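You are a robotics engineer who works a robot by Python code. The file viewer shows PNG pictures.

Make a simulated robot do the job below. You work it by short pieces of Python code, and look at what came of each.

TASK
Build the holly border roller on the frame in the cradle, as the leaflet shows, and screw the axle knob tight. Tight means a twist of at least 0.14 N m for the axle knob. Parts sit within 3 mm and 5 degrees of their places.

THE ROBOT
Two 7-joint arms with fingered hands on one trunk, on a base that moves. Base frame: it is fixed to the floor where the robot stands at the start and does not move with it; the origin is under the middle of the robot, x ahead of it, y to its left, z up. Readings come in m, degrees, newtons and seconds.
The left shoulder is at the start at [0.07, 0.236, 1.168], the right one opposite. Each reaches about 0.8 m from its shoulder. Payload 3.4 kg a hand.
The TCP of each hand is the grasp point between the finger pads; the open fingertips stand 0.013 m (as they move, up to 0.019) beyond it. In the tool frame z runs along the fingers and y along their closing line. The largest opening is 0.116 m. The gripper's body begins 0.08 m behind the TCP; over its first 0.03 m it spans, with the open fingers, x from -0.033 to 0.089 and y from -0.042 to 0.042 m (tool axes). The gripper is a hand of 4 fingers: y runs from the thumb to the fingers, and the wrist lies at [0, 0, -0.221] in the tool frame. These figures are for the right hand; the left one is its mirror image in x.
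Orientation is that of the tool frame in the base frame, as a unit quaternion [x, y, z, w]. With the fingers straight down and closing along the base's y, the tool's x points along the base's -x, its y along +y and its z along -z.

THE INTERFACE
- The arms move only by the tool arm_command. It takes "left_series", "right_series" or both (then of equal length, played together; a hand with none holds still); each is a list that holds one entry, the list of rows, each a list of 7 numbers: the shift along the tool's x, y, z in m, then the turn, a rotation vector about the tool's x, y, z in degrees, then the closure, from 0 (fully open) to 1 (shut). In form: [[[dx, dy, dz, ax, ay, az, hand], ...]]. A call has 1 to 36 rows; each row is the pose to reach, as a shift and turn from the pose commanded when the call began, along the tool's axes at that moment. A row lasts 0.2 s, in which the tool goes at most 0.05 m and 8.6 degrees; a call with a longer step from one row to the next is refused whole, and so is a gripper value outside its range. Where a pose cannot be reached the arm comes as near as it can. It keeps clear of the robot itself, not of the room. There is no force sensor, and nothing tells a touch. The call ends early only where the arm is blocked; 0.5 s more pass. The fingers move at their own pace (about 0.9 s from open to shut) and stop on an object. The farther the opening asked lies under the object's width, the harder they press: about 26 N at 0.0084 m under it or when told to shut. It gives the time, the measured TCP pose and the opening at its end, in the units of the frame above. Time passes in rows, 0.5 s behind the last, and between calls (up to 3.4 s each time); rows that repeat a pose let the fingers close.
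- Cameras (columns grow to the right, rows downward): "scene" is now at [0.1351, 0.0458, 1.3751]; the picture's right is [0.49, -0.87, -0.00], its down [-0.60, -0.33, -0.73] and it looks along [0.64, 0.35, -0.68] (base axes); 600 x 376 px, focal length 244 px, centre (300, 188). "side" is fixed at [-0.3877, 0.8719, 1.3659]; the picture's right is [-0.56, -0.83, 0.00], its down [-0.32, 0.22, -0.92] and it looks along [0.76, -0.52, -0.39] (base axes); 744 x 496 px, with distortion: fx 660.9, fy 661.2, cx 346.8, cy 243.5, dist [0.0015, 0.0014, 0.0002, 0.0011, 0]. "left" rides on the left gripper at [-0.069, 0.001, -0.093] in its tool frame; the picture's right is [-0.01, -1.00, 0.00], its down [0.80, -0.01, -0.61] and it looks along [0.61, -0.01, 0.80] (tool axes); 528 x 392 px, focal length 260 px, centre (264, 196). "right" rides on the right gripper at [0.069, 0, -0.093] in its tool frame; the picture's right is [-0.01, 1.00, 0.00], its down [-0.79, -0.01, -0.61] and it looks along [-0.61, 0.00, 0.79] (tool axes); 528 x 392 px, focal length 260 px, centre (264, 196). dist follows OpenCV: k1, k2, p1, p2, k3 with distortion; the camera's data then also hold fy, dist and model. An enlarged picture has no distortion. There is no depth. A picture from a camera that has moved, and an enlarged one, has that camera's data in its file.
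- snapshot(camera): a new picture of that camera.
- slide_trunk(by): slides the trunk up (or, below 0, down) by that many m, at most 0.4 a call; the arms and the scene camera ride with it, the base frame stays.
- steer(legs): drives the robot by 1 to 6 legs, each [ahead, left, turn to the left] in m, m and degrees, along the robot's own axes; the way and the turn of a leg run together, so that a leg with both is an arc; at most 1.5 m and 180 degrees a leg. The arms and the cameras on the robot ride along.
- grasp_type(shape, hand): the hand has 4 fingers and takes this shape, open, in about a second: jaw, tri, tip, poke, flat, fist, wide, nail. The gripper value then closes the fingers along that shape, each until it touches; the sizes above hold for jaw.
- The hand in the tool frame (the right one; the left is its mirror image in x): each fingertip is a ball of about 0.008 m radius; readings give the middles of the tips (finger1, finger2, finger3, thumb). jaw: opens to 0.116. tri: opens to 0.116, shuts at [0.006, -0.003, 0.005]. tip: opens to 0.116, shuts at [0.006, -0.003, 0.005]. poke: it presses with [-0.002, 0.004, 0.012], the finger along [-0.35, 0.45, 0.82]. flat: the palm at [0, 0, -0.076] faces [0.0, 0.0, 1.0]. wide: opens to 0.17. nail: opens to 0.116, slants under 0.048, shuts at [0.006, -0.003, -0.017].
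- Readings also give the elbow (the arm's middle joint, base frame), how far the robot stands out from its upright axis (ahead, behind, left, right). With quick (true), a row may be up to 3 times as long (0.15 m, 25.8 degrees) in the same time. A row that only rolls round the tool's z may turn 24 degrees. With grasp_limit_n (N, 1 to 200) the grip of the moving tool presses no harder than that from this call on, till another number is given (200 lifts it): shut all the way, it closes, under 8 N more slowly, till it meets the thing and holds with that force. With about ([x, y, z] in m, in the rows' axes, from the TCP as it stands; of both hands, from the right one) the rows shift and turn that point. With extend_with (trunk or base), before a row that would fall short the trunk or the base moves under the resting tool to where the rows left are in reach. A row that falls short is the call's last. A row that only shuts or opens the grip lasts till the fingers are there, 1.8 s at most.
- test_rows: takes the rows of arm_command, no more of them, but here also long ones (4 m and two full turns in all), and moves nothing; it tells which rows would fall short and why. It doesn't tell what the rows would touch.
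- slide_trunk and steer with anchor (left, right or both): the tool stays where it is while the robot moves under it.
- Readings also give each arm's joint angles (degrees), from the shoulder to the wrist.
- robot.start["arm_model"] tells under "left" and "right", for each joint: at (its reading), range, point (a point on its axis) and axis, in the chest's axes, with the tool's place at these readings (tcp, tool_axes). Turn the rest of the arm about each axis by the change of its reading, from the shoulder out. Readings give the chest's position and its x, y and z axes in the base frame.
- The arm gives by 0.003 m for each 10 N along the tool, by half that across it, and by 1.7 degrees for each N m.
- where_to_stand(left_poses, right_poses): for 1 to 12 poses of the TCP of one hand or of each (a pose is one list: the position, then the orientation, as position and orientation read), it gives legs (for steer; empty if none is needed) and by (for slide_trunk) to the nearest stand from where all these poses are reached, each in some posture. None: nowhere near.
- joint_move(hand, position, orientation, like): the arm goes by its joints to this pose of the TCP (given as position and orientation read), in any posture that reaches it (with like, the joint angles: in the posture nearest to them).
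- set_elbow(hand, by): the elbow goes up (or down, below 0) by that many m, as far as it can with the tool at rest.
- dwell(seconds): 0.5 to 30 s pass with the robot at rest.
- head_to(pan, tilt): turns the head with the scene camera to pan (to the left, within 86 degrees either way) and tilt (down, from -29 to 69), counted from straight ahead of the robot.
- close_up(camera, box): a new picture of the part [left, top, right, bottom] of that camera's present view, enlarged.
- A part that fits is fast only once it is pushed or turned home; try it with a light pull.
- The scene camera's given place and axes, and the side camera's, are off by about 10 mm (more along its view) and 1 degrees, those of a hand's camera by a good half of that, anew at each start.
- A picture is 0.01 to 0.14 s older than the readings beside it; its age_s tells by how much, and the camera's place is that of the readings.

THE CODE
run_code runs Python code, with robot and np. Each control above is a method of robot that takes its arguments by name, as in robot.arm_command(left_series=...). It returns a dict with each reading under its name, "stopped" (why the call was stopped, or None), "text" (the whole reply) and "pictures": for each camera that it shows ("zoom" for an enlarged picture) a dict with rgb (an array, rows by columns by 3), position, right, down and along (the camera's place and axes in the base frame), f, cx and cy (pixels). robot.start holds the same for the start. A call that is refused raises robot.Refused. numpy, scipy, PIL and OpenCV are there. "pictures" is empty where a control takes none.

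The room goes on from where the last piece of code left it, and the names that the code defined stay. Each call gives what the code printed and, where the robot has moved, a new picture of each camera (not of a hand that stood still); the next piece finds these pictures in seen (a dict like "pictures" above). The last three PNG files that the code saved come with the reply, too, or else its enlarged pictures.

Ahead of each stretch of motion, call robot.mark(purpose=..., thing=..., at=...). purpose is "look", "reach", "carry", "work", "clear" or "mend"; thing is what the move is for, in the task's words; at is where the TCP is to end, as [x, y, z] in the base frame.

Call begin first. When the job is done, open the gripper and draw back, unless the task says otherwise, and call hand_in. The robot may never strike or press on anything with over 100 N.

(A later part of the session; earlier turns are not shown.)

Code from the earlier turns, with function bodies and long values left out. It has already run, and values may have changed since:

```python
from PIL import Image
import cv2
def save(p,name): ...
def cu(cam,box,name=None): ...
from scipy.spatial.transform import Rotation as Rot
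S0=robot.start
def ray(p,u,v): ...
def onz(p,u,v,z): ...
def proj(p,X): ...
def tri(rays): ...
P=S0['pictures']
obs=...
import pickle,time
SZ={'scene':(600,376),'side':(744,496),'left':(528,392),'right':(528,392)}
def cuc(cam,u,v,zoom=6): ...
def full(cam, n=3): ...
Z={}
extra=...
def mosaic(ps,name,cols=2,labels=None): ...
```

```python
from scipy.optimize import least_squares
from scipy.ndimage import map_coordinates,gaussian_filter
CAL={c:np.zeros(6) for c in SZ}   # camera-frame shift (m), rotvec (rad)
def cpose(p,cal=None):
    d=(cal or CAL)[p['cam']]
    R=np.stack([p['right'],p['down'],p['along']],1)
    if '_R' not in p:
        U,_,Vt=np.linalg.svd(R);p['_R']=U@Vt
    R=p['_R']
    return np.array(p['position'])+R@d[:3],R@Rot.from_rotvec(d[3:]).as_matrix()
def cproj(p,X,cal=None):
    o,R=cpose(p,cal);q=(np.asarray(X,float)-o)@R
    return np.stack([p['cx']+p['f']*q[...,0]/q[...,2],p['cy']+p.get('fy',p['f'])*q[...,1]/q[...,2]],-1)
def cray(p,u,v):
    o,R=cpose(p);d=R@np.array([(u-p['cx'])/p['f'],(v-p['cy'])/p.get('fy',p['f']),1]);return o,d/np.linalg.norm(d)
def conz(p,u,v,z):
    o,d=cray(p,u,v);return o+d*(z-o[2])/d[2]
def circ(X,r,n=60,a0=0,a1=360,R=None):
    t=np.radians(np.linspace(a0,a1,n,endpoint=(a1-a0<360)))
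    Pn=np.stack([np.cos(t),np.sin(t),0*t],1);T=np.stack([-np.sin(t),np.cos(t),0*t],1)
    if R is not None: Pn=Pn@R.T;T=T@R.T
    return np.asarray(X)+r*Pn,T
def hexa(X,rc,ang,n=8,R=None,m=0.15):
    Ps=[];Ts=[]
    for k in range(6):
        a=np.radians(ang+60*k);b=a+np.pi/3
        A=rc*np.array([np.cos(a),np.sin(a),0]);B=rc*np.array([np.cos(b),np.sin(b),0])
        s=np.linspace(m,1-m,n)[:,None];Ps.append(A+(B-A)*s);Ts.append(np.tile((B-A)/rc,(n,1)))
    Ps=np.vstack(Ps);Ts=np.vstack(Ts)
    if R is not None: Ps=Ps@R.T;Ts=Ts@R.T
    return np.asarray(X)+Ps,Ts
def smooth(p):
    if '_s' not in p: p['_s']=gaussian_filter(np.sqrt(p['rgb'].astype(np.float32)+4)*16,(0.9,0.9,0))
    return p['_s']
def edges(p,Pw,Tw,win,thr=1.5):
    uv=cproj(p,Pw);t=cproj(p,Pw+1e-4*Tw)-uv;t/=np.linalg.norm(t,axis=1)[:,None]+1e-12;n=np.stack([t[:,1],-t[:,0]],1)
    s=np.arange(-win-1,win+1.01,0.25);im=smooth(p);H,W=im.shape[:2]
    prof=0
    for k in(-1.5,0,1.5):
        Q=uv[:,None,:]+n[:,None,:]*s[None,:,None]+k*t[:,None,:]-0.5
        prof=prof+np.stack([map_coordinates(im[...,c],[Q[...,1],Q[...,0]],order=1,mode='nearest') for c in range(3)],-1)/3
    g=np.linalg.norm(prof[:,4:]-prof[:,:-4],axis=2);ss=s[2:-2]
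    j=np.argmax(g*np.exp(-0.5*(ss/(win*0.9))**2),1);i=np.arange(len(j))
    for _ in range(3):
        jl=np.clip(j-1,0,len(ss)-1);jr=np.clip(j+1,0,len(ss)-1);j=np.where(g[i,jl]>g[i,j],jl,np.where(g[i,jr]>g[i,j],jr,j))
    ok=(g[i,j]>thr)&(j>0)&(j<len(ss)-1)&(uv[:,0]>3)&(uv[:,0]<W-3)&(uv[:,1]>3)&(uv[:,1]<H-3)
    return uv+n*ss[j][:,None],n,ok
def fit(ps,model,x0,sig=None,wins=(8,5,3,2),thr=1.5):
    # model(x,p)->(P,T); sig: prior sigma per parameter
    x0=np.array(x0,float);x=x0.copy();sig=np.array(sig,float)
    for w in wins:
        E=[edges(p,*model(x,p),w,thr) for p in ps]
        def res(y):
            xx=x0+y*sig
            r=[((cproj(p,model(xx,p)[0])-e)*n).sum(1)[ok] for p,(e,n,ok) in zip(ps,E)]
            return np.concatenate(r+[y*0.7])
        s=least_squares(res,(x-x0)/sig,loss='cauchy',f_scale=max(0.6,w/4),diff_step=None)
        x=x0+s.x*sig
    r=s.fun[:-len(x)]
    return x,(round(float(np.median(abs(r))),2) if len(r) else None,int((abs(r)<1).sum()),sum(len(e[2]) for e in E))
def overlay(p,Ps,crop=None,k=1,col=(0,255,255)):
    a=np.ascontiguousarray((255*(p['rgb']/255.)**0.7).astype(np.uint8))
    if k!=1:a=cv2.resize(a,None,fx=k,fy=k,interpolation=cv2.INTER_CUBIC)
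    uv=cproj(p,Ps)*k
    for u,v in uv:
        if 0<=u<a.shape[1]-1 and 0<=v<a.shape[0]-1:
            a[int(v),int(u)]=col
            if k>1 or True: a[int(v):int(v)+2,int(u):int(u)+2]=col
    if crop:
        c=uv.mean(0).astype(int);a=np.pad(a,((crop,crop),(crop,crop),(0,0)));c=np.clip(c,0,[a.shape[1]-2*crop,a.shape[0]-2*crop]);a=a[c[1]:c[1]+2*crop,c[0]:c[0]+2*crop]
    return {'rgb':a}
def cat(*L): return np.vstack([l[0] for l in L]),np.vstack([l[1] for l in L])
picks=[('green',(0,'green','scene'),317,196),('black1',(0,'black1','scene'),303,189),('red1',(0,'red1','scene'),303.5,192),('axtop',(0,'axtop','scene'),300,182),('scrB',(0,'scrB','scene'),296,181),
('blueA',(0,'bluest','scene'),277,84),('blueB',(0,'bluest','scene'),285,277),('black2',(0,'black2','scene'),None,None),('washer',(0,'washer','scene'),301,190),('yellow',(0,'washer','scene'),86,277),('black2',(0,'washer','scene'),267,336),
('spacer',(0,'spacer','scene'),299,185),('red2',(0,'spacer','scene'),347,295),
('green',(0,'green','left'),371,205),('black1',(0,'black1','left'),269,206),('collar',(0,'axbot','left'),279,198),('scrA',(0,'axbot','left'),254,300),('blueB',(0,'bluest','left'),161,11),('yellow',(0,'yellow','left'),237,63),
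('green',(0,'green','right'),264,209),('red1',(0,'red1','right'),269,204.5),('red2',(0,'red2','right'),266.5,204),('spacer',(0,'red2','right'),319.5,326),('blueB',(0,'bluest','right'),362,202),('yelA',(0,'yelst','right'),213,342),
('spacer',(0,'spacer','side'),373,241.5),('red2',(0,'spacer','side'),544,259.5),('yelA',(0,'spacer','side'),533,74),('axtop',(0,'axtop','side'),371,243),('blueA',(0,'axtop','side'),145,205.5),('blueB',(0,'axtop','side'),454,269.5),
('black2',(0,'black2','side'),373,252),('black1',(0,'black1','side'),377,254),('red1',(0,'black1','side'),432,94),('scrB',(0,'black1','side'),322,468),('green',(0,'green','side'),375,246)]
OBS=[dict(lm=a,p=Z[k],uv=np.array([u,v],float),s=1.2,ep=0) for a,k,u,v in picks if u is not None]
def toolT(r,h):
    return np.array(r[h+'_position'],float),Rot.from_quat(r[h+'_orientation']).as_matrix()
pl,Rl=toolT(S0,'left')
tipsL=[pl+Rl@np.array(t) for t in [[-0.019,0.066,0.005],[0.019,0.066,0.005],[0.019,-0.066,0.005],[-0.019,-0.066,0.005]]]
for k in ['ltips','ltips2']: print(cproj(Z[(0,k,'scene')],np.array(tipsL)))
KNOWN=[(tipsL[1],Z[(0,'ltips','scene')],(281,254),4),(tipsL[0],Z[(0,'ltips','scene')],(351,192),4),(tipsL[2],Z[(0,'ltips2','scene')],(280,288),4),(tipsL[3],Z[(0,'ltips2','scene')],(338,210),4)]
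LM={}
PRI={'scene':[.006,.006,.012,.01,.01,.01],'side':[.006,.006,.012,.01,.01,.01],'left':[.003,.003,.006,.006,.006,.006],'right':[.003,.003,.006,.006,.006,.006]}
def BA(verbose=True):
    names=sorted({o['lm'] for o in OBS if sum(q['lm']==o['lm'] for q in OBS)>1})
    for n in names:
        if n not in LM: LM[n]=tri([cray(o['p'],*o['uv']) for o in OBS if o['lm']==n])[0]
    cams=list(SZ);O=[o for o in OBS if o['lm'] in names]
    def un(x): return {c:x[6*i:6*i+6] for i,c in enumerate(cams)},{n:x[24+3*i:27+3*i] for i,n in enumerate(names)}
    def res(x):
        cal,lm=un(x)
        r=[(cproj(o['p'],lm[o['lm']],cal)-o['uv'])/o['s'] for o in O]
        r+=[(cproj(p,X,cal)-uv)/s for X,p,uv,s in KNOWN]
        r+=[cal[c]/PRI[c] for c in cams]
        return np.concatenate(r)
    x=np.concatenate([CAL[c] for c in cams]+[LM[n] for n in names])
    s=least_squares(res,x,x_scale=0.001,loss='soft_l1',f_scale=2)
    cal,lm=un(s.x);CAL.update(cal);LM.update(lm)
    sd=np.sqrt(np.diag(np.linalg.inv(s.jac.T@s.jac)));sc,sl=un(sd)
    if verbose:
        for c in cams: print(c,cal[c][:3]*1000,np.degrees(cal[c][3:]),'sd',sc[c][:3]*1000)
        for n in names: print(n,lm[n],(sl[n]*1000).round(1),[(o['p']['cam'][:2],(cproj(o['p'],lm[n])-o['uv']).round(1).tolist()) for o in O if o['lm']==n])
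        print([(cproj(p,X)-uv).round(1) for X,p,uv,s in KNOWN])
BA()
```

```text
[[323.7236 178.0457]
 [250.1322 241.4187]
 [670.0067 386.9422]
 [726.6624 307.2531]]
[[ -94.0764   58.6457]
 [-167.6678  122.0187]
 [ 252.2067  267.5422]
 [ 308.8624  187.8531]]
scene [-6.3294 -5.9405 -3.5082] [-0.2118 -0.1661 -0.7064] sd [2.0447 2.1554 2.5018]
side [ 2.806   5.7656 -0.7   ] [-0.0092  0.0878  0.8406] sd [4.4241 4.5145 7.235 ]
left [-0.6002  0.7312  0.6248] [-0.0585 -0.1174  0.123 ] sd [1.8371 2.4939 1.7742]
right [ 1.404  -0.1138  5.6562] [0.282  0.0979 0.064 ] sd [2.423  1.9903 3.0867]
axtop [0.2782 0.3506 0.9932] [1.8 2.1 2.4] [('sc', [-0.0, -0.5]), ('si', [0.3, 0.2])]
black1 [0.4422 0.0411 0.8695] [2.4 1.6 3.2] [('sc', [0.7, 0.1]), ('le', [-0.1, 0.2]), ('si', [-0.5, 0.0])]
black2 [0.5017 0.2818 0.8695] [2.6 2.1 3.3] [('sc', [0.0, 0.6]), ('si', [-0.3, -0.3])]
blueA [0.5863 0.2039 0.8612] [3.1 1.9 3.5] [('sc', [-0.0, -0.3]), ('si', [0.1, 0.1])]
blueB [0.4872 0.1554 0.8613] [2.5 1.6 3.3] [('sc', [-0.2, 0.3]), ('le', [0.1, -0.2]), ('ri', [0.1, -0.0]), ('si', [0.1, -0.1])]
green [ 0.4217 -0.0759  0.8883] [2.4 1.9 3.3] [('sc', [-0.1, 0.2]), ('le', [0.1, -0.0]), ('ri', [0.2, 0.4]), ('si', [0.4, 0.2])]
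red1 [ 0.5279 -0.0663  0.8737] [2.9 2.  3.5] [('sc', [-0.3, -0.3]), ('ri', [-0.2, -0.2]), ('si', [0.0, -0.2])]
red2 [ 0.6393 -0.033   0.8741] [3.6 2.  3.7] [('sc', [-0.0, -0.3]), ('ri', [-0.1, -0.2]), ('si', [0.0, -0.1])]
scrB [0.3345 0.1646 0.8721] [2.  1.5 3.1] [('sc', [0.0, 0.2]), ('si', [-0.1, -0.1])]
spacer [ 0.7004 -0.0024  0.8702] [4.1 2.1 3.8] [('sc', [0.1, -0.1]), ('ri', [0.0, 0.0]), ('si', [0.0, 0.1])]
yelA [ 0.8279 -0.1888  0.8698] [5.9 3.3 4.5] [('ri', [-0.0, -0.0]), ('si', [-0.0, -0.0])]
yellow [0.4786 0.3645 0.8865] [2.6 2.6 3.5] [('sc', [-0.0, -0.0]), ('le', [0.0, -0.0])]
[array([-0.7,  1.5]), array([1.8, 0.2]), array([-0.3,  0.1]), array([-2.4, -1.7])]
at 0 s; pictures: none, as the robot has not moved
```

```python
def wheel_model(x,p): return cat(circ(x[:3],x[3],72),hexa(x[:3],x[4],x[5]))
def fit_wheel(ps,X0,sz=0.0003,ang=None):
    best=None
    for a in ([0,10,20,30,40,50] if ang is None else [ang]):
        x,q=fit(ps,wheel_model,[*X0,0.025,0.0112,a],[.003,.003,sz,.002,.001,10],wins=(6,4,2.5,2))
        if best is None or q[1]>best[1][1]: best=(x,q)
    return best
W={};ov=[]
for k,keys in dict(green=[(0,'green',c) for c in SZ],black1=[(0,'black1',c) for c in('scene','left','side')],red1=[(0,'red1',c) for c in('scene','right','side')],red2=[(0,'red2',c) for c in('scene','right','side')],black2=[(0,'black2',c) for c in('scene','side')]).items():
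    ps=[Z[q] for q in keys];x,q=fit_wheel(ps,LM[k]);W[k]=x;print(k,x,q)
    ov+=[overlay(p,wheel_model(x,p)[0],crop=150) for p in ps[:3]]
mosaic(ov,'a.png',cols=4)
ZT=0.8595
def ring_model(x,p): return cat(circ(x[:3],x[3],48),circ(x[:3],x[4],24))
ov=[]
ps=[Z[(0,'spacer',c)] for c in('scene','right','side')]
x,q=fit(ps,ring_model,[*LM['spacer'],0.009,0.0042],[.002,.002,.0005,.001,.001],wins=(4,3,2));print('spacer',x,q);W['spacer']=x
ov+=[overlay(p,np.vstack([ring_model(x,p)[0],circ([x[0],x[1],ZT],x[3],24)[0]]),crop=150,k=3) for p in ps]
p=Z[(0,'washer','scene')];X=conz(p,301,190,ZT+0.008)
x,q=fit([p],ring_model,[*X,0.02,0.004],[.002,.002,.0001,.002,.001],wins=(5,3,2));print('washer',x,q);W['washer']=x
ov+=[overlay(p,np.vstack([ring_model(x,p)[0],circ([x[0],x[1],ZT],x[3],24)[0]]),crop=150,k=3)]
mosaic(ov,'b.png',cols=4)
p=Z[(0,'core','side')]
Xf=conz(p,1126-744,890-500,ZT+0.005);print('core flange',Xf)
o,d=cray(p,1088-744,548-500);t=((Xf-o)[:2]@d[:2])/(d[:2]@d[:2]);print('core top',o+t*d)
p=Z[(0,'knob','side')];print('knob',conz(p,372,228,ZT+0.018))
```

```text
green [ 0.4219 -0.0758  0.888   0.0256  0.012  15.2447] (0.23, 385, 480)
black1 [ 0.4421  0.0413  0.8698  0.0256  0.012  40.9099] (0.22, 344, 360)
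red1 [ 0.5279 -0.0663  0.874   0.0256  0.012  -0.5611] (0.25, 354, 360)
red2 [ 0.6394 -0.0332  0.8739  0.0256  0.012  44.6019] (0.34, 318, 360)
black2 [  0.5016   0.2822   0.8692   0.0255   0.012  -18.0082] (0.19, 225, 240)
spacer [ 0.7005 -0.0025  0.87    0.01    0.0042] (0.43, 174, 216)
washer [0.5949 0.3175 0.8675 0.0231 0.0042] (0.03, 72, 72)
core flange [0.1593 0.6622 0.8645]
core top [0.1594 0.6624 0.9398]
knob [0.1226 0.5632 0.8775]
at 0 s; pictures: a.png, b.png
```

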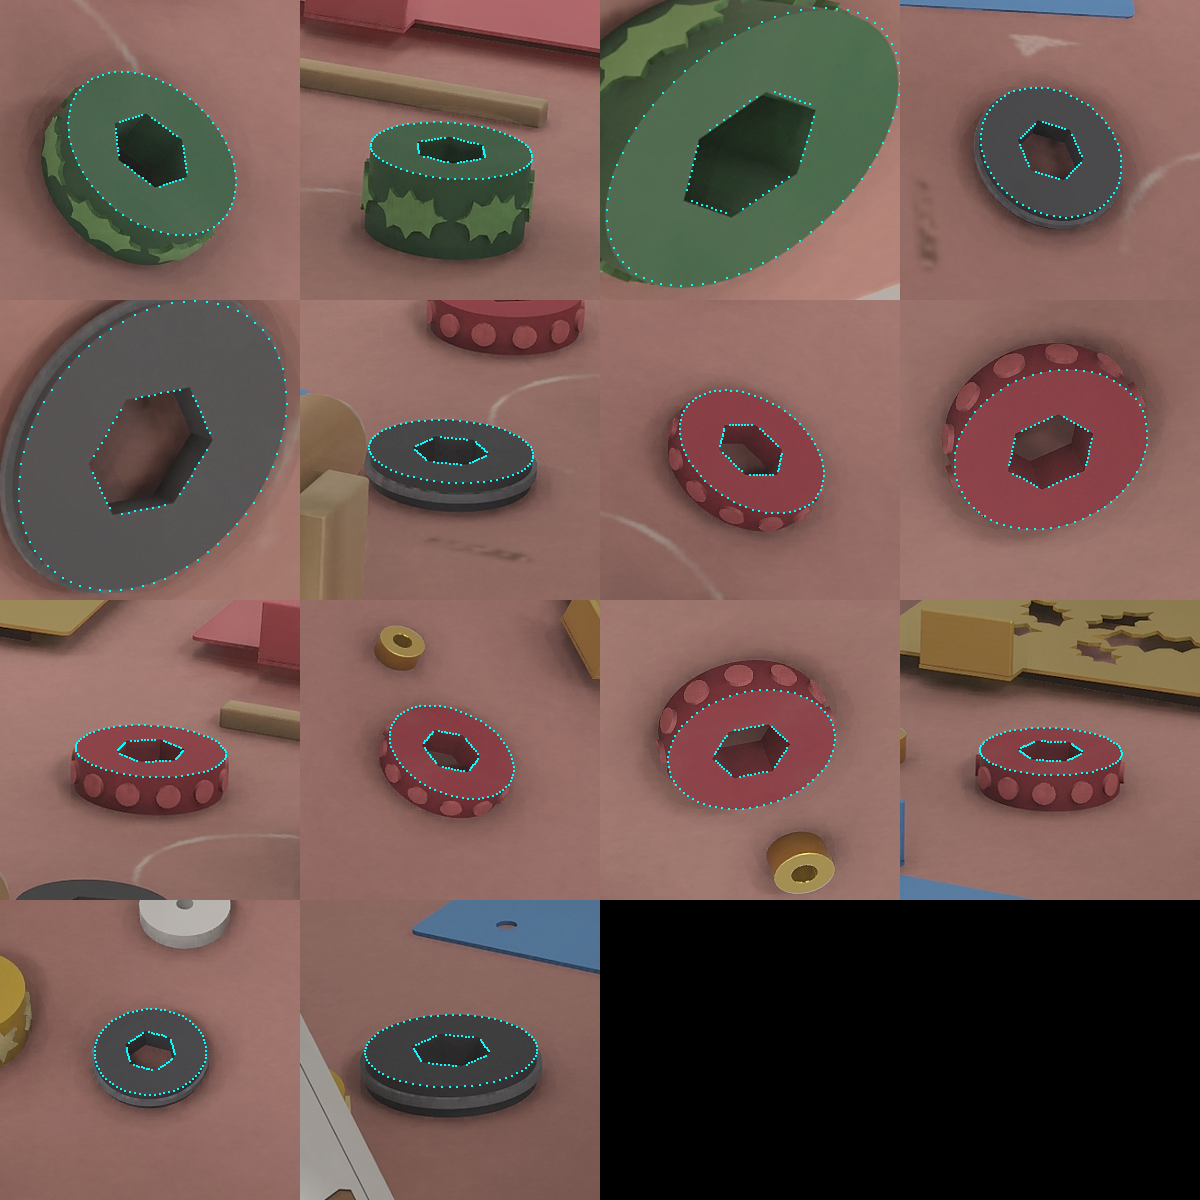

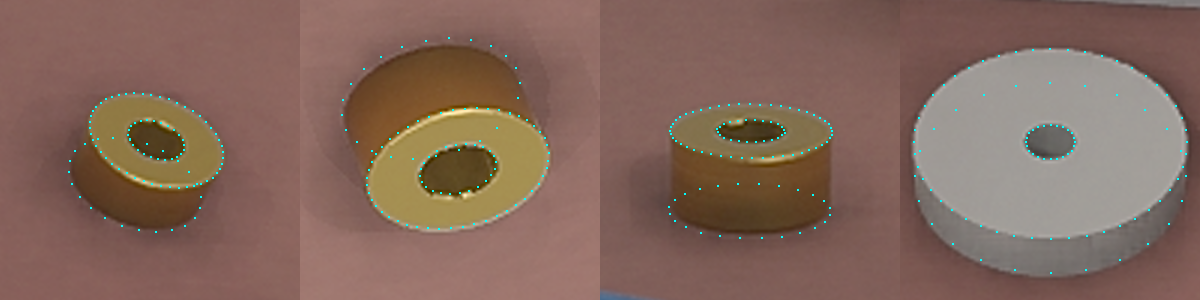

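```python
ZT=0.860
AM=S0['arm_model']
def fk(h,q):
    m=AM[h];R=np.eye(3);t=np.zeros(3);ax=[];pt=[]
    for i in range(7):
        a=np.array(m['axis'][i]);a=a/np.linalg.norm(a);c=np.array(m['point'][i])
        ax.append(R@a);pt.append(R@c+t)
        Ri=Rot.from_rotvec(a*np.radians(q[i]-m['at'][i])).as_matrix()
        t=t+R@(c-Ri@c);R=R@Ri
    return R@np.array(m['tcp'])+t,R@np.array(m['tool_axes']).T,np.array(ax),np.array(pt)
def Rdown(yaw):  # yaw 0: the start orientation
    return Rot.from_euler('z',yaw,degrees=True).as_matrix()@np.diag([-1.,1,-1])
def quat(R): return Rot.from_matrix(R).as_quat().tolist()
def pose(X,yaw): return [float(v) for v in X]+quat(Rdown(yaw))
for h in('left','right'):
    p_,R_,ax,pt=fk(h,AM[h]['at']);print(np.linalg.norm(pt[3]-pt[1]),np.linalg.norm(pt[5]-pt[3]))
    q=np.array(AM[h]['at']);print([(e,round(np.linalg.norm(fk(h,[*q[:3],e,*q[4:]])[3][5]-pt[1]),3)) for e in(2,10,20,30,40,60,90,144)])
AX=LM['axtop']
def wts(**k):
    try:
        r=robot.where_to_stand(**k);print(r['text'])
    except Exception as e: print(e)
wts(right_poses=[pose([.70,-.0025,.87],29),pose([.278,.351,1.03],29)])
wts(right_poses=[pose([.70,-.0025,.87],29),pose([.278,.351,1.03],29)],left_poses=[pose([.159,.662,.92],29),pose([.278,.351,1.08],29)])
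wts(right_poses=[pose([.70,-.0025,.87],29),pose([.278,.351,1.03],29)],left_poses=[pose([.159,.662,.92],29),pose([.278,.351,1.08],29),pose([.595,.3175,.87],29)])
wts(left_poses=[pose([.278,.351,1.08],29),pose([.595,.3175,.87],29)])
a=cu('side',[420,220,744,496],'a.png');b=cu('left',[140,130,440,392],'b.png');c=cu('scene',[100,270,400,376],'c.png')
```

```text
0.27498699969271273 0.30479256880704947
[(2, np.float64(0.578)), (10, np.float64(0.58)), (20, np.float64(0.578)), (30, np.float64(0.572)), (40, np.float64(0.562)), (60, np.float64(0.529)), (90, np.float64(0.449)), (144, np.float64(0.235))]
0.27493986615258253 0.30485314497311655
[(2, np.float64(0.578)), (10, np.float64(0.58)), (20, np.float64(0.578)), (30, np.float64(0.572)), (40, np.float64(0.562)), (60, np.float64(0.529)), (90, np.float64(0.449)), (144, np.float64(0.235))]
legs: [[0.0, 0.0, 60.0]]
by: 0.0
legs: None
by: None
legs: None
by: None
legs: [[0.0, 0.0, -30.0]]
by: 0.0
at 0 s; pictures: scene, side, a.png, b.png, c.png
```

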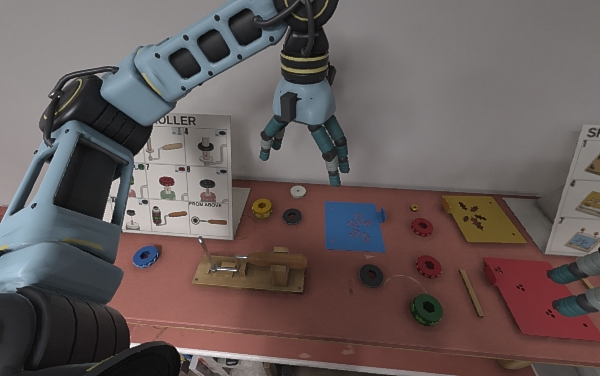

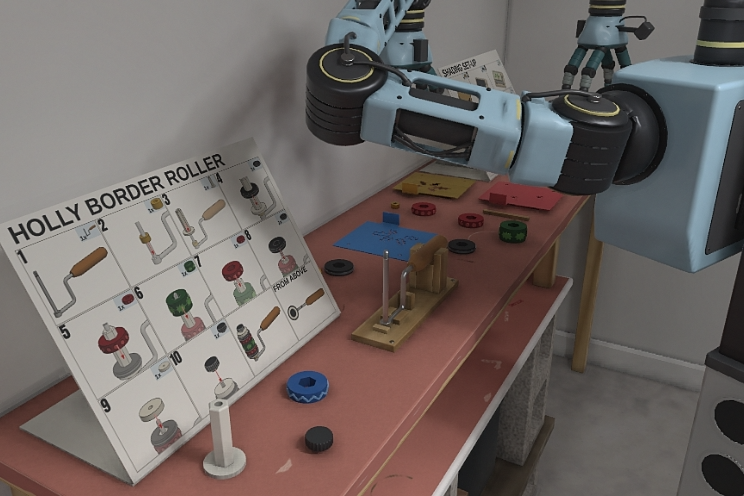

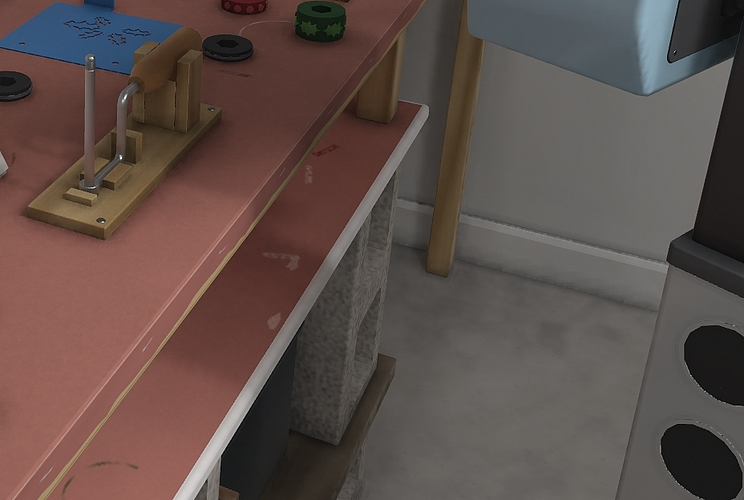

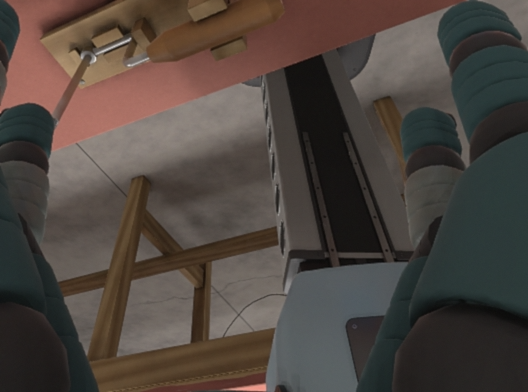

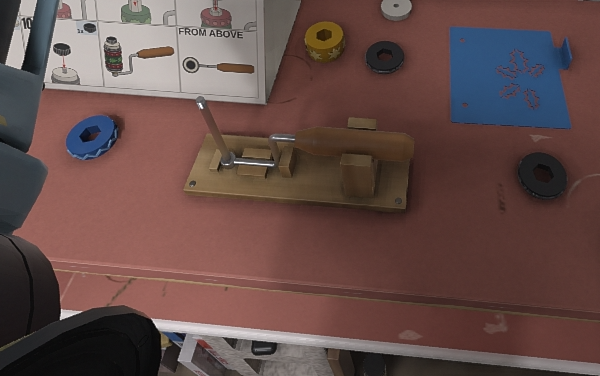

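```python
for c in SZ: P[c]['cam']=c
sc,sd,lf,rt=P['scene'],P['side'],P['left'],P['right']
A=conz(sc,135,319,ZT);B=conz(sc,580,367,ZT);print('edge',A,B,conz(sd,345,494,ZT),conz(sd,580,205,ZT))
A=conz(sd,345,494,ZT);B=conz(sd,580,205,ZT)
u=(A-B)[:2];u/=np.linalg.norm(u);n=np.array([u[1],-u[0]]);print(u,n,np.degrees(np.arctan2(n[1],n[0])),'edge n',A[:2]@n)
nu=lambda X:np.array([X[:2]@n,X[:2]@u,X[2]])
def plane_hit(r1,r2):
    # a line along u seen by two cameras
    M=np.array([[r1[1][:2]@n,-r2[1][:2]@n],[r1[1][2],-r2[1][2]]]);b=np.array([(r2[0]-r1[0])[:2]@n,r2[0][2]-r1[0][2]])
    t=np.linalg.solve(M,b);return nu(r1[0]+t[0]*r1[1])
print('shelf edge',plane_hit(cray(sd,540,330),cray(sc,300,364)))
print('wall',nu(conz(sc,400,190,ZT)))
for nm,uv in dict(lbr=(340,314),lbl=(134,485)).items(): print(nm,conz(sd,*uv,ZT),nu(conz(sd,*uv,ZT)))
X=tri([cray(sd,252,137),cray(sc,231,116)]);print('leaflet top right',X,nu(X[0]))
for k in W: print(k,nu(W[k][:3]))
print('axle',nu(AX),'core',nu(np.array([.1593,.6622,.86])),'knob',nu(np.array([.1226,.5632,.86])))
print('base',[nu(conz(lf,*uv,z)) for uv in [(362,155),(358,175),(348,180),(277,184)] for z in(0.25,)])
print('trestle',[nu(conz(lf,*uv,0)) for uv in [(208,250),(372,197)]])
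print('handle',tri([cray(sd,437,240),cray(sc,305,260)]),tri([cray(sd,403,272),cray(sc,238,255)]))
p=Z[(0,'core','side')]
def core_model(x,p):
    return cat(circ([x[0],x[1],ZT+x[2]],x[3],50,150,400),circ([x[0],x[1],ZT+x[4]],x[5],24),circ([x[0],x[1],ZT],x[3],20,100,220))
x,q=fit([p],core_model,[.1593,.6622,0.005,0.023,0.08,0.0045],[.002,.002,.001,.002,.002,.001],wins=(8,5,3,2));print(x,q);W['core']=x
for uv in [(1071-744,416),(1128-744,430),(1181-744,401)]:
    X=conz(p,*uv,ZT+x[2])[:2]-x[:2];print(np.linalg.norm(X),np.degrees(np.arctan2(X[1],X[0])))
pk=Z[(0,'knob','side')]
ov=[overlay(p,np.vstack([core_model(x,p)[0]]),k=2)]
mosaic(ov,'a.png',cols=1)
Image.fromarray((255*(cv2.resize(pk['rgb'][150:370,230:520],None,fx=3,fy=3,interpolation=cv2.INTER_CUBIC)/255.)**0.5).astype(np.uint8)).save('b.png')
a=cu('side',[150,310,274,393],'c.png')
```

```text
edge [0.1245 0.4185 0.86  ] [ 0.4629 -0.3314  0.86  ] [0.0469 0.58   0.86  ] [ 0.467  -0.3436  0.86  ]
[-0.414   0.9103] [0.9103 0.414 ] 24.45569976203548 edge n 0.2828158835900091
shelf edge [ 0.2798 -0.2494  0.6702]
wall [ 0.7147 -0.2697  0.86  ]
lbr [0.3656 0.3717 0.86  ] [0.4867 0.187  0.86  ]
lbl [0.1857 0.754  0.86  ] [0.4812 0.6095 0.86  ]
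leaflet top right (array([0.4993, 0.436 , 1.1234]), [0.0006, 0.0006]) [0.635  0.1902 1.1234]
green [ 0.3526 -0.2437  0.888 ]
black1 [ 0.4195 -0.1455  0.8698]
red1 [ 0.4531 -0.2789  0.874 ]
red2 [ 0.5683 -0.2949  0.8739]
black2 [0.5734 0.0492 0.8692]
spacer [ 0.6366 -0.2922  0.87  ]
washer [0.673  0.0428 0.8675]
axle [0.3984 0.2039 0.9932] core [0.4192 0.5368 0.86  ] knob [0.3448 0.4619 0.86  ]
base [array([-0.1184, -0.1742,  0.25  ]), array([-0.212, -0.138,  0.25 ]), array([-0.2205, -0.0912,  0.25  ]), array([-0.1101,  0.2103,  0.25  ])]
trestle [array([-0.6016,  0.9279,  0.    ]), array([-0.5931, -0.2145,  0.    ])]
handle (array([0.3682, 0.171 , 0.9338]), [0.0015, 0.0015]) (array([0.3074, 0.2953, 0.9337]), [0.0006, 0.0006])
[0.1593 0.6623 0.005  0.023  0.0797 0.0043] (0.18, 78, 94)
0.011135884496211246 95.39874720710215
0.01116236242806169 157.83579184139415
0.011300443761859885 -142.6751250992025
at 0 s; pictures: a.png, b.png, c.png
```

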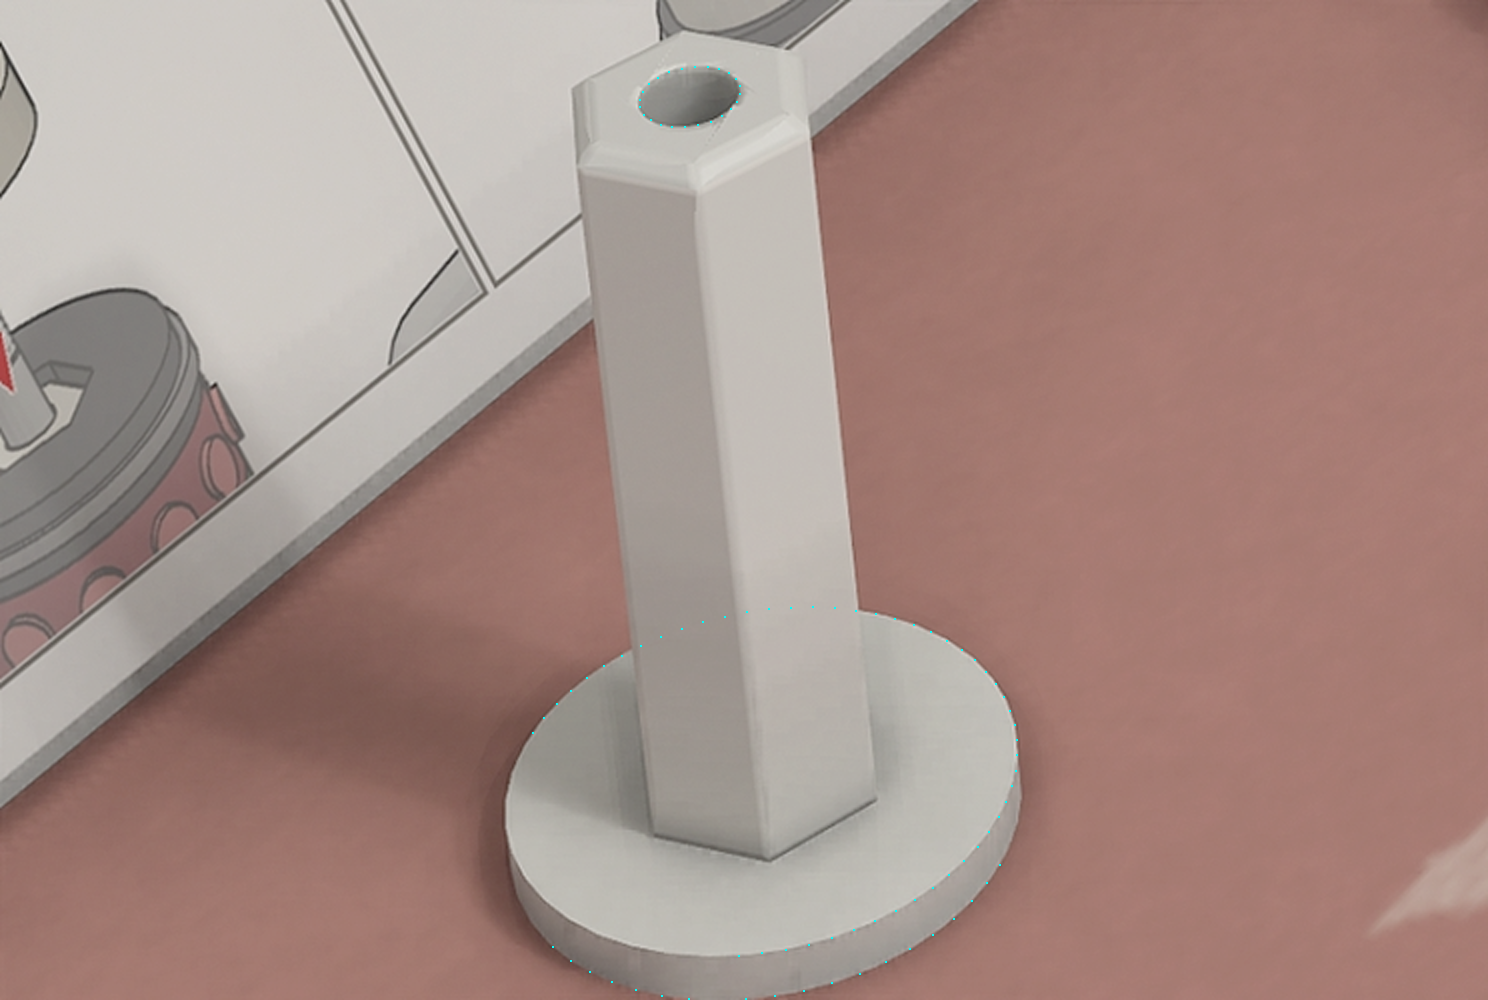

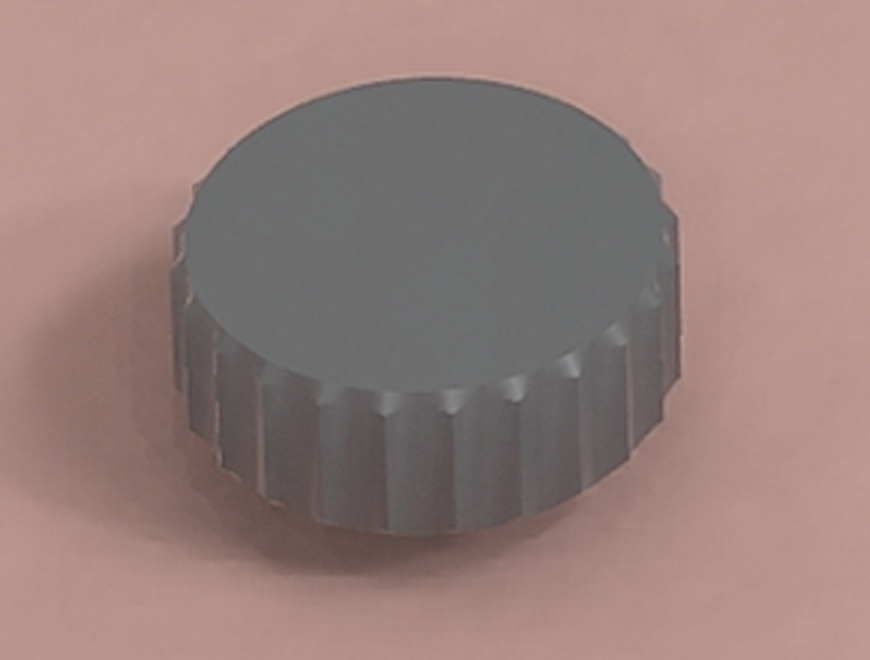

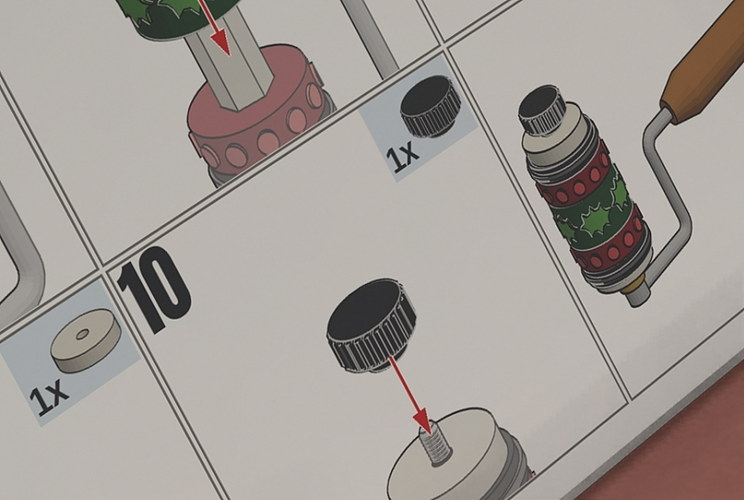

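```python
BN=24.5
def ik(h,X,R,chest,Rc,q0,tries=1):
    lo,hi=np.array(AM[h]['range']).T;Xc=Rc.T@(X-chest);Rt=Rc.T@R;mid=(lo+hi)/2;hw=(hi-lo)/2
    def res(q):
        p_,R_,_,_=fk(h,q)
        return np.concatenate([(p_-Xc)*1000,Rot.from_matrix(R_@Rt.T).as_rotvec()*200,0.5*((q-mid)/hw)**3])
    best=None;rng=np.random.default_rng(0)
    for t in range(tries):
        s=least_squares(res,np.clip(q0+(rng.normal(0,30,7) if t else 0),lo+1,hi-1),bounds=(lo,hi),max_nfev=60)
        if best is None or s.cost<best.cost:best=s
    q=best.x;return q,np.linalg.norm(best.fun[:6]),np.min(np.minimum(q-lo,hi-q))
def lean(yaw,t,h='right'):
    # hand leans toward its camera's side by t degrees
    return Rdown(yaw)@Rot.from_euler('y',-t if h=='right' else t,degrees=True).as_matrix()
def xy(nn,uu): return nn*n+uu*u
keys=[('right','spacer',[.7005,-.0025,.874],Rdown(25)),('right','washer',[.595,.3175,.873],lean(30,12)),('right','green',[.422,-.076,.88],Rdown(40)),('right','greenup',[.422,-.076,.97],Rdown(40)),('right','black1',[.442,.041,.874],Rdown(50)),
('right','axhi',[.278,.351,1.04],Rdown(114)),('right','axlo',[.278,.351,.915],Rdown(114)),('right','axlean',[.278,.351,.9],lean(40,32)),
('left','core',[.159,.662,.93],Rdown(180+30)),('left','axhi',[.278,.351,1.08],Rdown(180-20)),('left','knob',[.123,.563,.88],Rdown(180+30))]
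t0=time.time()
for (bu,th,zc) in [(0.11,47,1.27),(0.09,47,1.24),(0.12,42,1.25)]:
    ch=np.array([*xy(-0.003,bu),zc]);Rc=Rot.from_euler('z',th,degrees=True).as_matrix();print(bu,th,zc)
    for h,nm,X,R in keys:
        q,e,m=ik(h,np.array(X),R,ch,Rc,np.array(AM[h]['at']),3);print('  ',h,nm,q.round(0),round(e,1),round(m),(Rc@fk(h,q)[3][3]+ch).round(2))
print(time.time()-t0)
a=cu('scene',[250,160,350,223],'a.png');b=cu('right',[170,0,400,140],'b.png');c=cu('right',[200,240,400,340],'c.png')
```

```text
0.11 47 1.27
   right spacer [  45.   62.  -50.   43. -102.   75.   87.] 0.0 40 [ 0.42 -0.09  1.18]
   right washer [  55.   38.  -63.   62. -123.   71.  128.] 0.0 41 [0.41 0.03 1.15]
   right green [  21.  116.  -79.  127. -103.   32.  118.] 0.0 17 [ 0.34 -0.21  1.36]
   right greenup [ 44. 131. -82. 136. -89.  50. 103.] 0.0 8 [ 0.26 -0.24  1.39]
   right black1 [   8.   98.  -49.  123. -107.   52.  122.] 0.0 21 [ 0.38 -0.19  1.29]
   right axhi [-66. 147.  64. 115. -77.  67.  98.] 18.7 0 [0.42 0.07 1.36]
   right axlo [  78.   29. -101.  104. -104.   76.  100.] 0.0 39 [0.42 0.09 1.21]
   right axlean [  38.   31.  -75.  119. -164.   94.  172.] 12.6 0 [0.36 0.03 1.08]
   left core [ 79.  38. -94.  72. -95.  77. 108.] 0.0 38 [-0.12  0.58  1.22]
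   left axhi [ 106.    4. -101.   88.  -73.   81.  104.] 0.0 27 [0.01 0.5  1.34]
   left knob [  67.   45.  -91.   97. -108.   75.  127.] 0.0 40 [-0.17  0.57  1.19]
0.09 47 1.24
   right spacer [  41.   65.  -43.   53. -106.   80.   93.] 0.0 35 [ 0.42 -0.12  1.15]
   right washer [  59.   37.  -64.   64. -122.   75.  131.] 0.0 40 [0.43 0.02 1.13]
   right green [  28.  120.  -79.  133. -102.   39.  119.] 0.0 11 [ 0.33 -0.24  1.34]
   right greenup [ 54. 133. -81. 140. -88.  60. 105.] 0.0 4 [ 0.25 -0.28  1.34]
   right black1 [   5.  100.  -41.  127. -105.   56.  125.] 0.0 17 [ 0.39 -0.2   1.27]
   right axhi [-66. 147.  69. 113. -74.  70.  98.] 26.6 0 [0.43 0.05 1.33]
   right axlo [  66.   26.  -82.  102. -111.   91.   97.] 0.0 24 [0.41 0.08 1.14]
   right axlean [  40.   26.  -74.  119. -164.   99.  172.] 6.5 0 [0.37 0.03 1.05]
   left core [ 83.  39. -95.  72. -92.  79. 106.] 0.0 36 [-0.12  0.56  1.21]
   left axhi [ 110.    7. -101.   89.  -69.   82.  101.] 0.0 30 [0.01 0.48 1.33]
   left knob [  72.   49.  -92.   98. -104.   77.  125.] 0.0 38 [-0.17  0.56  1.18]
0.12 42 1.25
   right spacer [  55.   54.  -54.   36. -107.   79.   84.] 0.0 34 [ 0.41 -0.07  1.16]
   right washer [  61.   31.  -66.   57. -122.   73.  125.] 0.0 42 [0.4  0.04 1.14]
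   right green [ 21. 115. -70. 127. -98.  39. 113.] 0.0 17 [ 0.31 -0.23  1.34]
   right greenup [ 48. 126. -76. 134. -87.  59. 103.] 0.0 10 [ 0.24 -0.27  1.35]
   right black1 [  13.   92.  -45.  122. -107.   62.  117.] 0.0 22 [ 0.36 -0.21  1.24]
   right axhi [-66. 147.  68. 115. -75.  68.  94.] 31.6 0 [0.41 0.04 1.34]
   right axlo [  82.   25. -101.  102. -101.   78.   97.] 0.0 37 [0.41 0.08 1.21]
   right axlean [  42.   27.  -79.  119. -164.   95.  172.] 3.5 0 [0.35 0.02 1.06]
   left core [ 80.  48. -94.  82. -95.  78. 113.] 0.0 37 [-0.13  0.6   1.21]
   left axhi [ 110.    9. -102.   92.  -70.   81.  108.] 0.0 32 [0.02 0.51 1.34]
   left knob [  65.   54.  -86.  105. -109.   78.  131.] 0.0 37 [-0.17  0.59  1.17]
12.420917987823486
at 0 s; pictures: a.png, b.png, c.png
```

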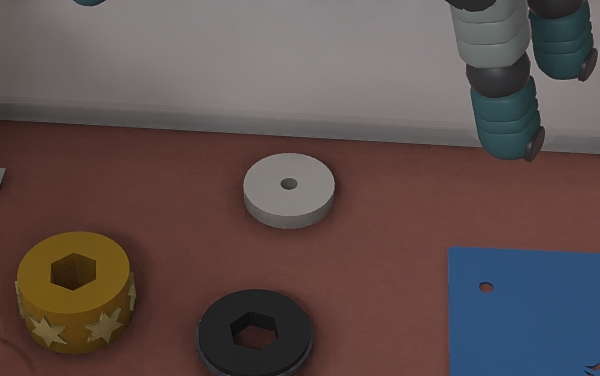

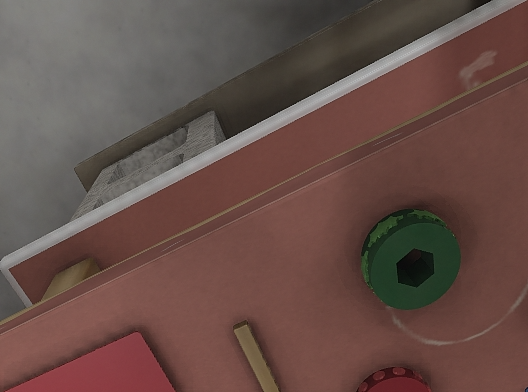

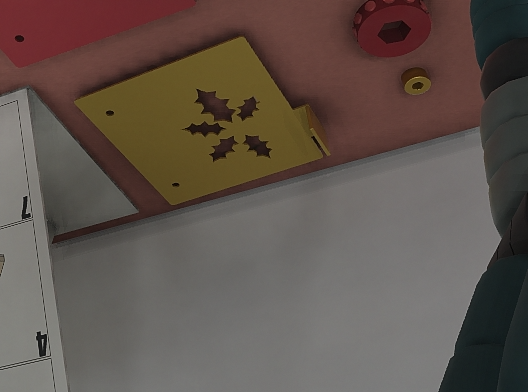

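```python
a=cu('left',[260,130,392,228]);a['cam']='left'
Image.fromarray((255*(cv2.resize(a['rgb'],None,fx=2,fy=2,interpolation=cv2.INTER_CUBIC)/255.)**0.6).astype(np.uint8)).save('a.png')
b=cu('scene',[170,320,380,376]);b['cam']='scene'
Image.fromarray((255*(cv2.resize(b['rgb'],None,fx=2,fy=2,interpolation=cv2.INTER_CUBIC)/255.)**0.6).astype(np.uint8)).save('b.png')
print('plank',plane_hit(cray(sd,548,440),cray(rt,260,25)))
X=tri([cray(sd,555,418),cray(rt,199,61)]);print(nu(X[0]),X[1])
for yaw in (0,60,120):
  wts(right_poses=[pose([.70,-.0025,.87],29),pose([.595,.3175,.87],29),pose([.422,-.076,.88],29)],left_poses=[pose([.159,.662,.92],180+yaw-30)])
wts(right_poses=[pose([.70,-.0025,.87],29),pose([.278,.351,1.03],100)],left_poses=[pose([.159,.662,.92],200)])
wts(right_poses=[pose([.159,.662,.92],60)])
wts(right_poses=[pose([.595,.3175,.87],30)],left_poses=[pose([.595,.3175,.87],200)])
```

```text
plank [ 0.2342 -0.2389  0.4183]
[ 0.267  -0.5618  0.2427] [0.0185, 0.0185]
legs: [[-0.075, 0.15, 0.0], [0.0, 0.0, 60.0]]
by: 0.0
legs: [[-0.075, 0.15, 0.0], [0.0, 0.0, 60.0]]
by: 0.0
legs: [[-0.075, 0.15, 0.0], [0.0, 0.0, 60.0]]
by: 0.0
legs: [[-0.075, 0.15, 0.0], [0.0, 0.0, 60.0]]
by: 0.0
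legs: [[-0.225, 0.45, 0.0], [0.0, 0.0, 30.0]]
by: 0.0
legs: None
by: None
at 0 s; pictures: scene, side, a.png, b.png
```

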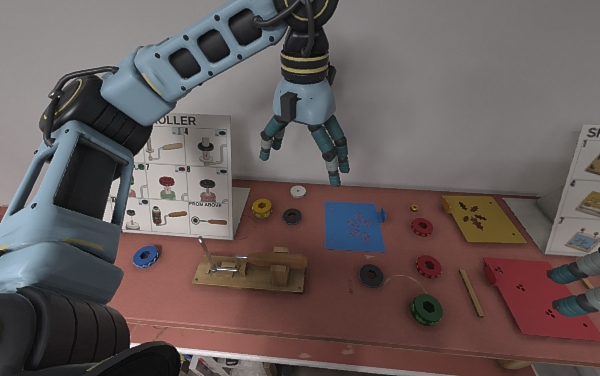

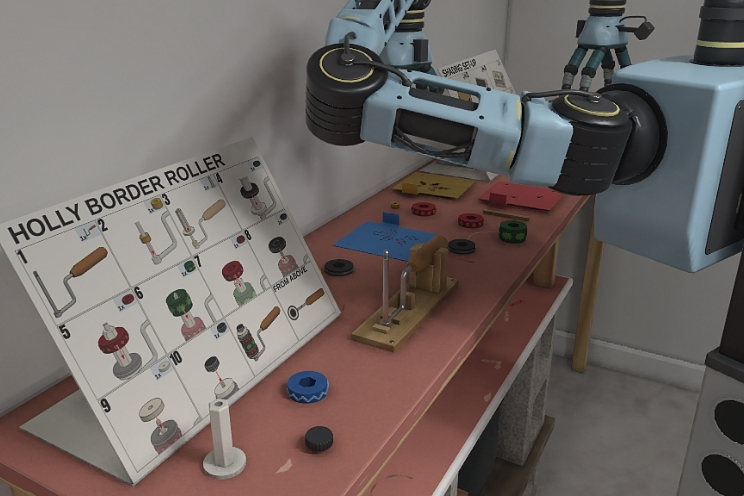

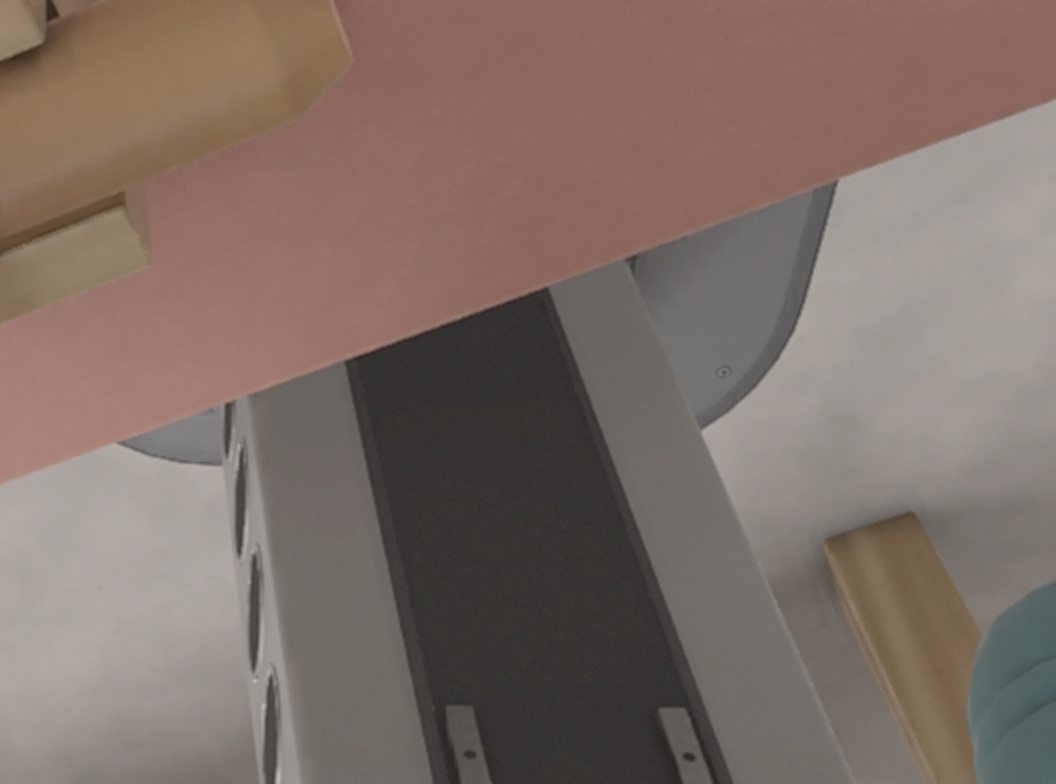

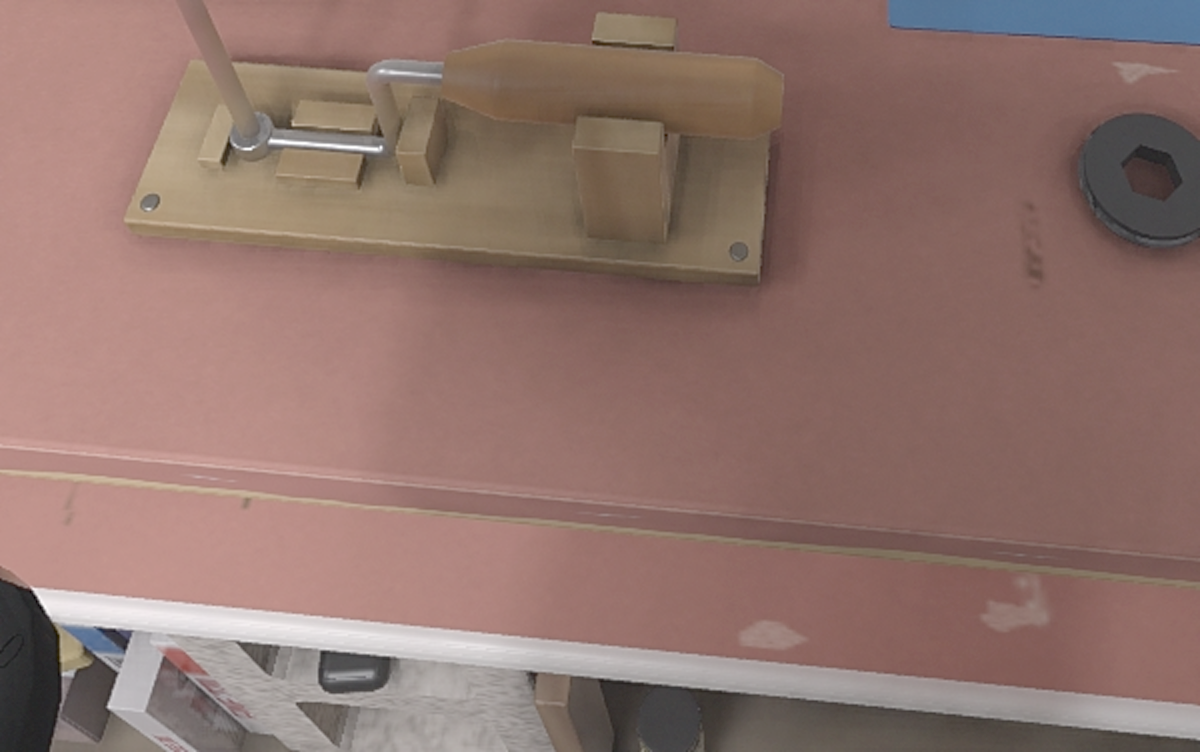

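```python
def show(r,keys=('t','stopped','left_position','left_orientation','left_grip_width','left_joint angles','right_position','right_orientation','right_grip_width','right_joint angles','right_fingertips','robot x, y, heading','chest position')):
    for k in keys:
        if k in r: print(k,r[k])
robot.mark(purpose='reach',thing='brass spacer',at=[0.7005,-0.0025,0.874])
r=robot.slide_trunk(by=0.09);show(r,('t','stopped','chest position'))
th=48;d=xy(-0.008,0.12);hf=np.radians(th/2)
al=np.array([[np.cos(hf),np.sin(hf)],[-np.sin(hf),np.cos(hf)]])@d/(np.sin(hf)/hf);print(d,al)
r=robot.steer(legs=[[float(al[0]),float(al[1]),th]]);print(r['text'])
r=robot.grasp_type(shape='tip',hand='right');show(r);LAST=r
```

```text
t 1.8
stopped None
chest position [0.0034, -0.0002, 1.2565]
[-0.057   0.1059] [-0.0092  0.1235]
t: 4.5
left_position: [0.0752, 0.5587, 1.2252]
left_orientation: [-0.404, 0.915, 0.001, 0.0]
left_grip_width: 0.1159
left_shape: jaw
left_fingertips: [[-0.019, 0.0652, 0.0049], [0.0193, 0.0661, 0.0057], [0.0187, -0.0658, 0.0045], [-0.0192, -0.0663, 0.0055]]
left_joint angles: [102.8, 50.0, -71.0, 104.3, -73.5, 115.3, -30.5]
left_elbow: [-0.1974, 0.5868, 1.3113]
right_position: [0.3319, 0.2434, 1.2285]
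right_orientation: [-0.404, 0.915, 0.001, -0.001]
right_grip_width: 0.1157
right_shape: jaw
right_fingertips: [[0.0192, 0.0659, 0.005], [-0.0188, 0.0658, 0.0044], [-0.0186, -0.0656, 0.0056], [0.0193, -0.0662, 0.005]]
right_joint angles: [-6.4, 145.6, 31.2, 117.1, -33.2, 78.5, 130.6]
right_elbow: [0.3061, -0.0595, 1.488]
trunk travel left (down, up): [-0.764, 0.176]
robot x, y, heading: [-0.057, 0.1076, 47.6]
stands out: [0.52, 0.263, 0.499, 0.453]
chest position: [-0.0527, 0.107, 1.2579]
chest axes: [[0.6741, 0.7387, -0.0023], [-0.7387, 0.6741, 0.0008], [0.0021, 0.0012, 1.0]]
head pan, tilt: [29.0, 43.0]
t 5.4
stopped None
left_position [0.0748, 0.5595, 1.2241]
left_orientation [-0.404, 0.915, 0.001, 0.0]
left_grip_width 0.1159
left_joint angles [102.8, 50.0, -71.0, 104.4, -73.5, 115.3, -30.5]
right_position [0.3309, 0.2431, 1.2269]
right_orientation [-0.404, 0.915, 0.0, 0.0]
right_grip_width 0.1157
right_joint angles [-6.3, 145.6, 31.2, 117.1, -33.2, 78.5, 130.6]
right_fingertips [[0.0192, 0.0659, 0.005], [-0.0188, 0.0658, 0.0044], [-0.0186, -0.0656, 0.0056], [0.0193, -0.0662, 0.005]]
robot x, y, heading [-0.057, 0.1076, 47.6]
chest position [-0.055, 0.1075, 1.2571]
at 5 s; pictures: scene, right, left, side
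```

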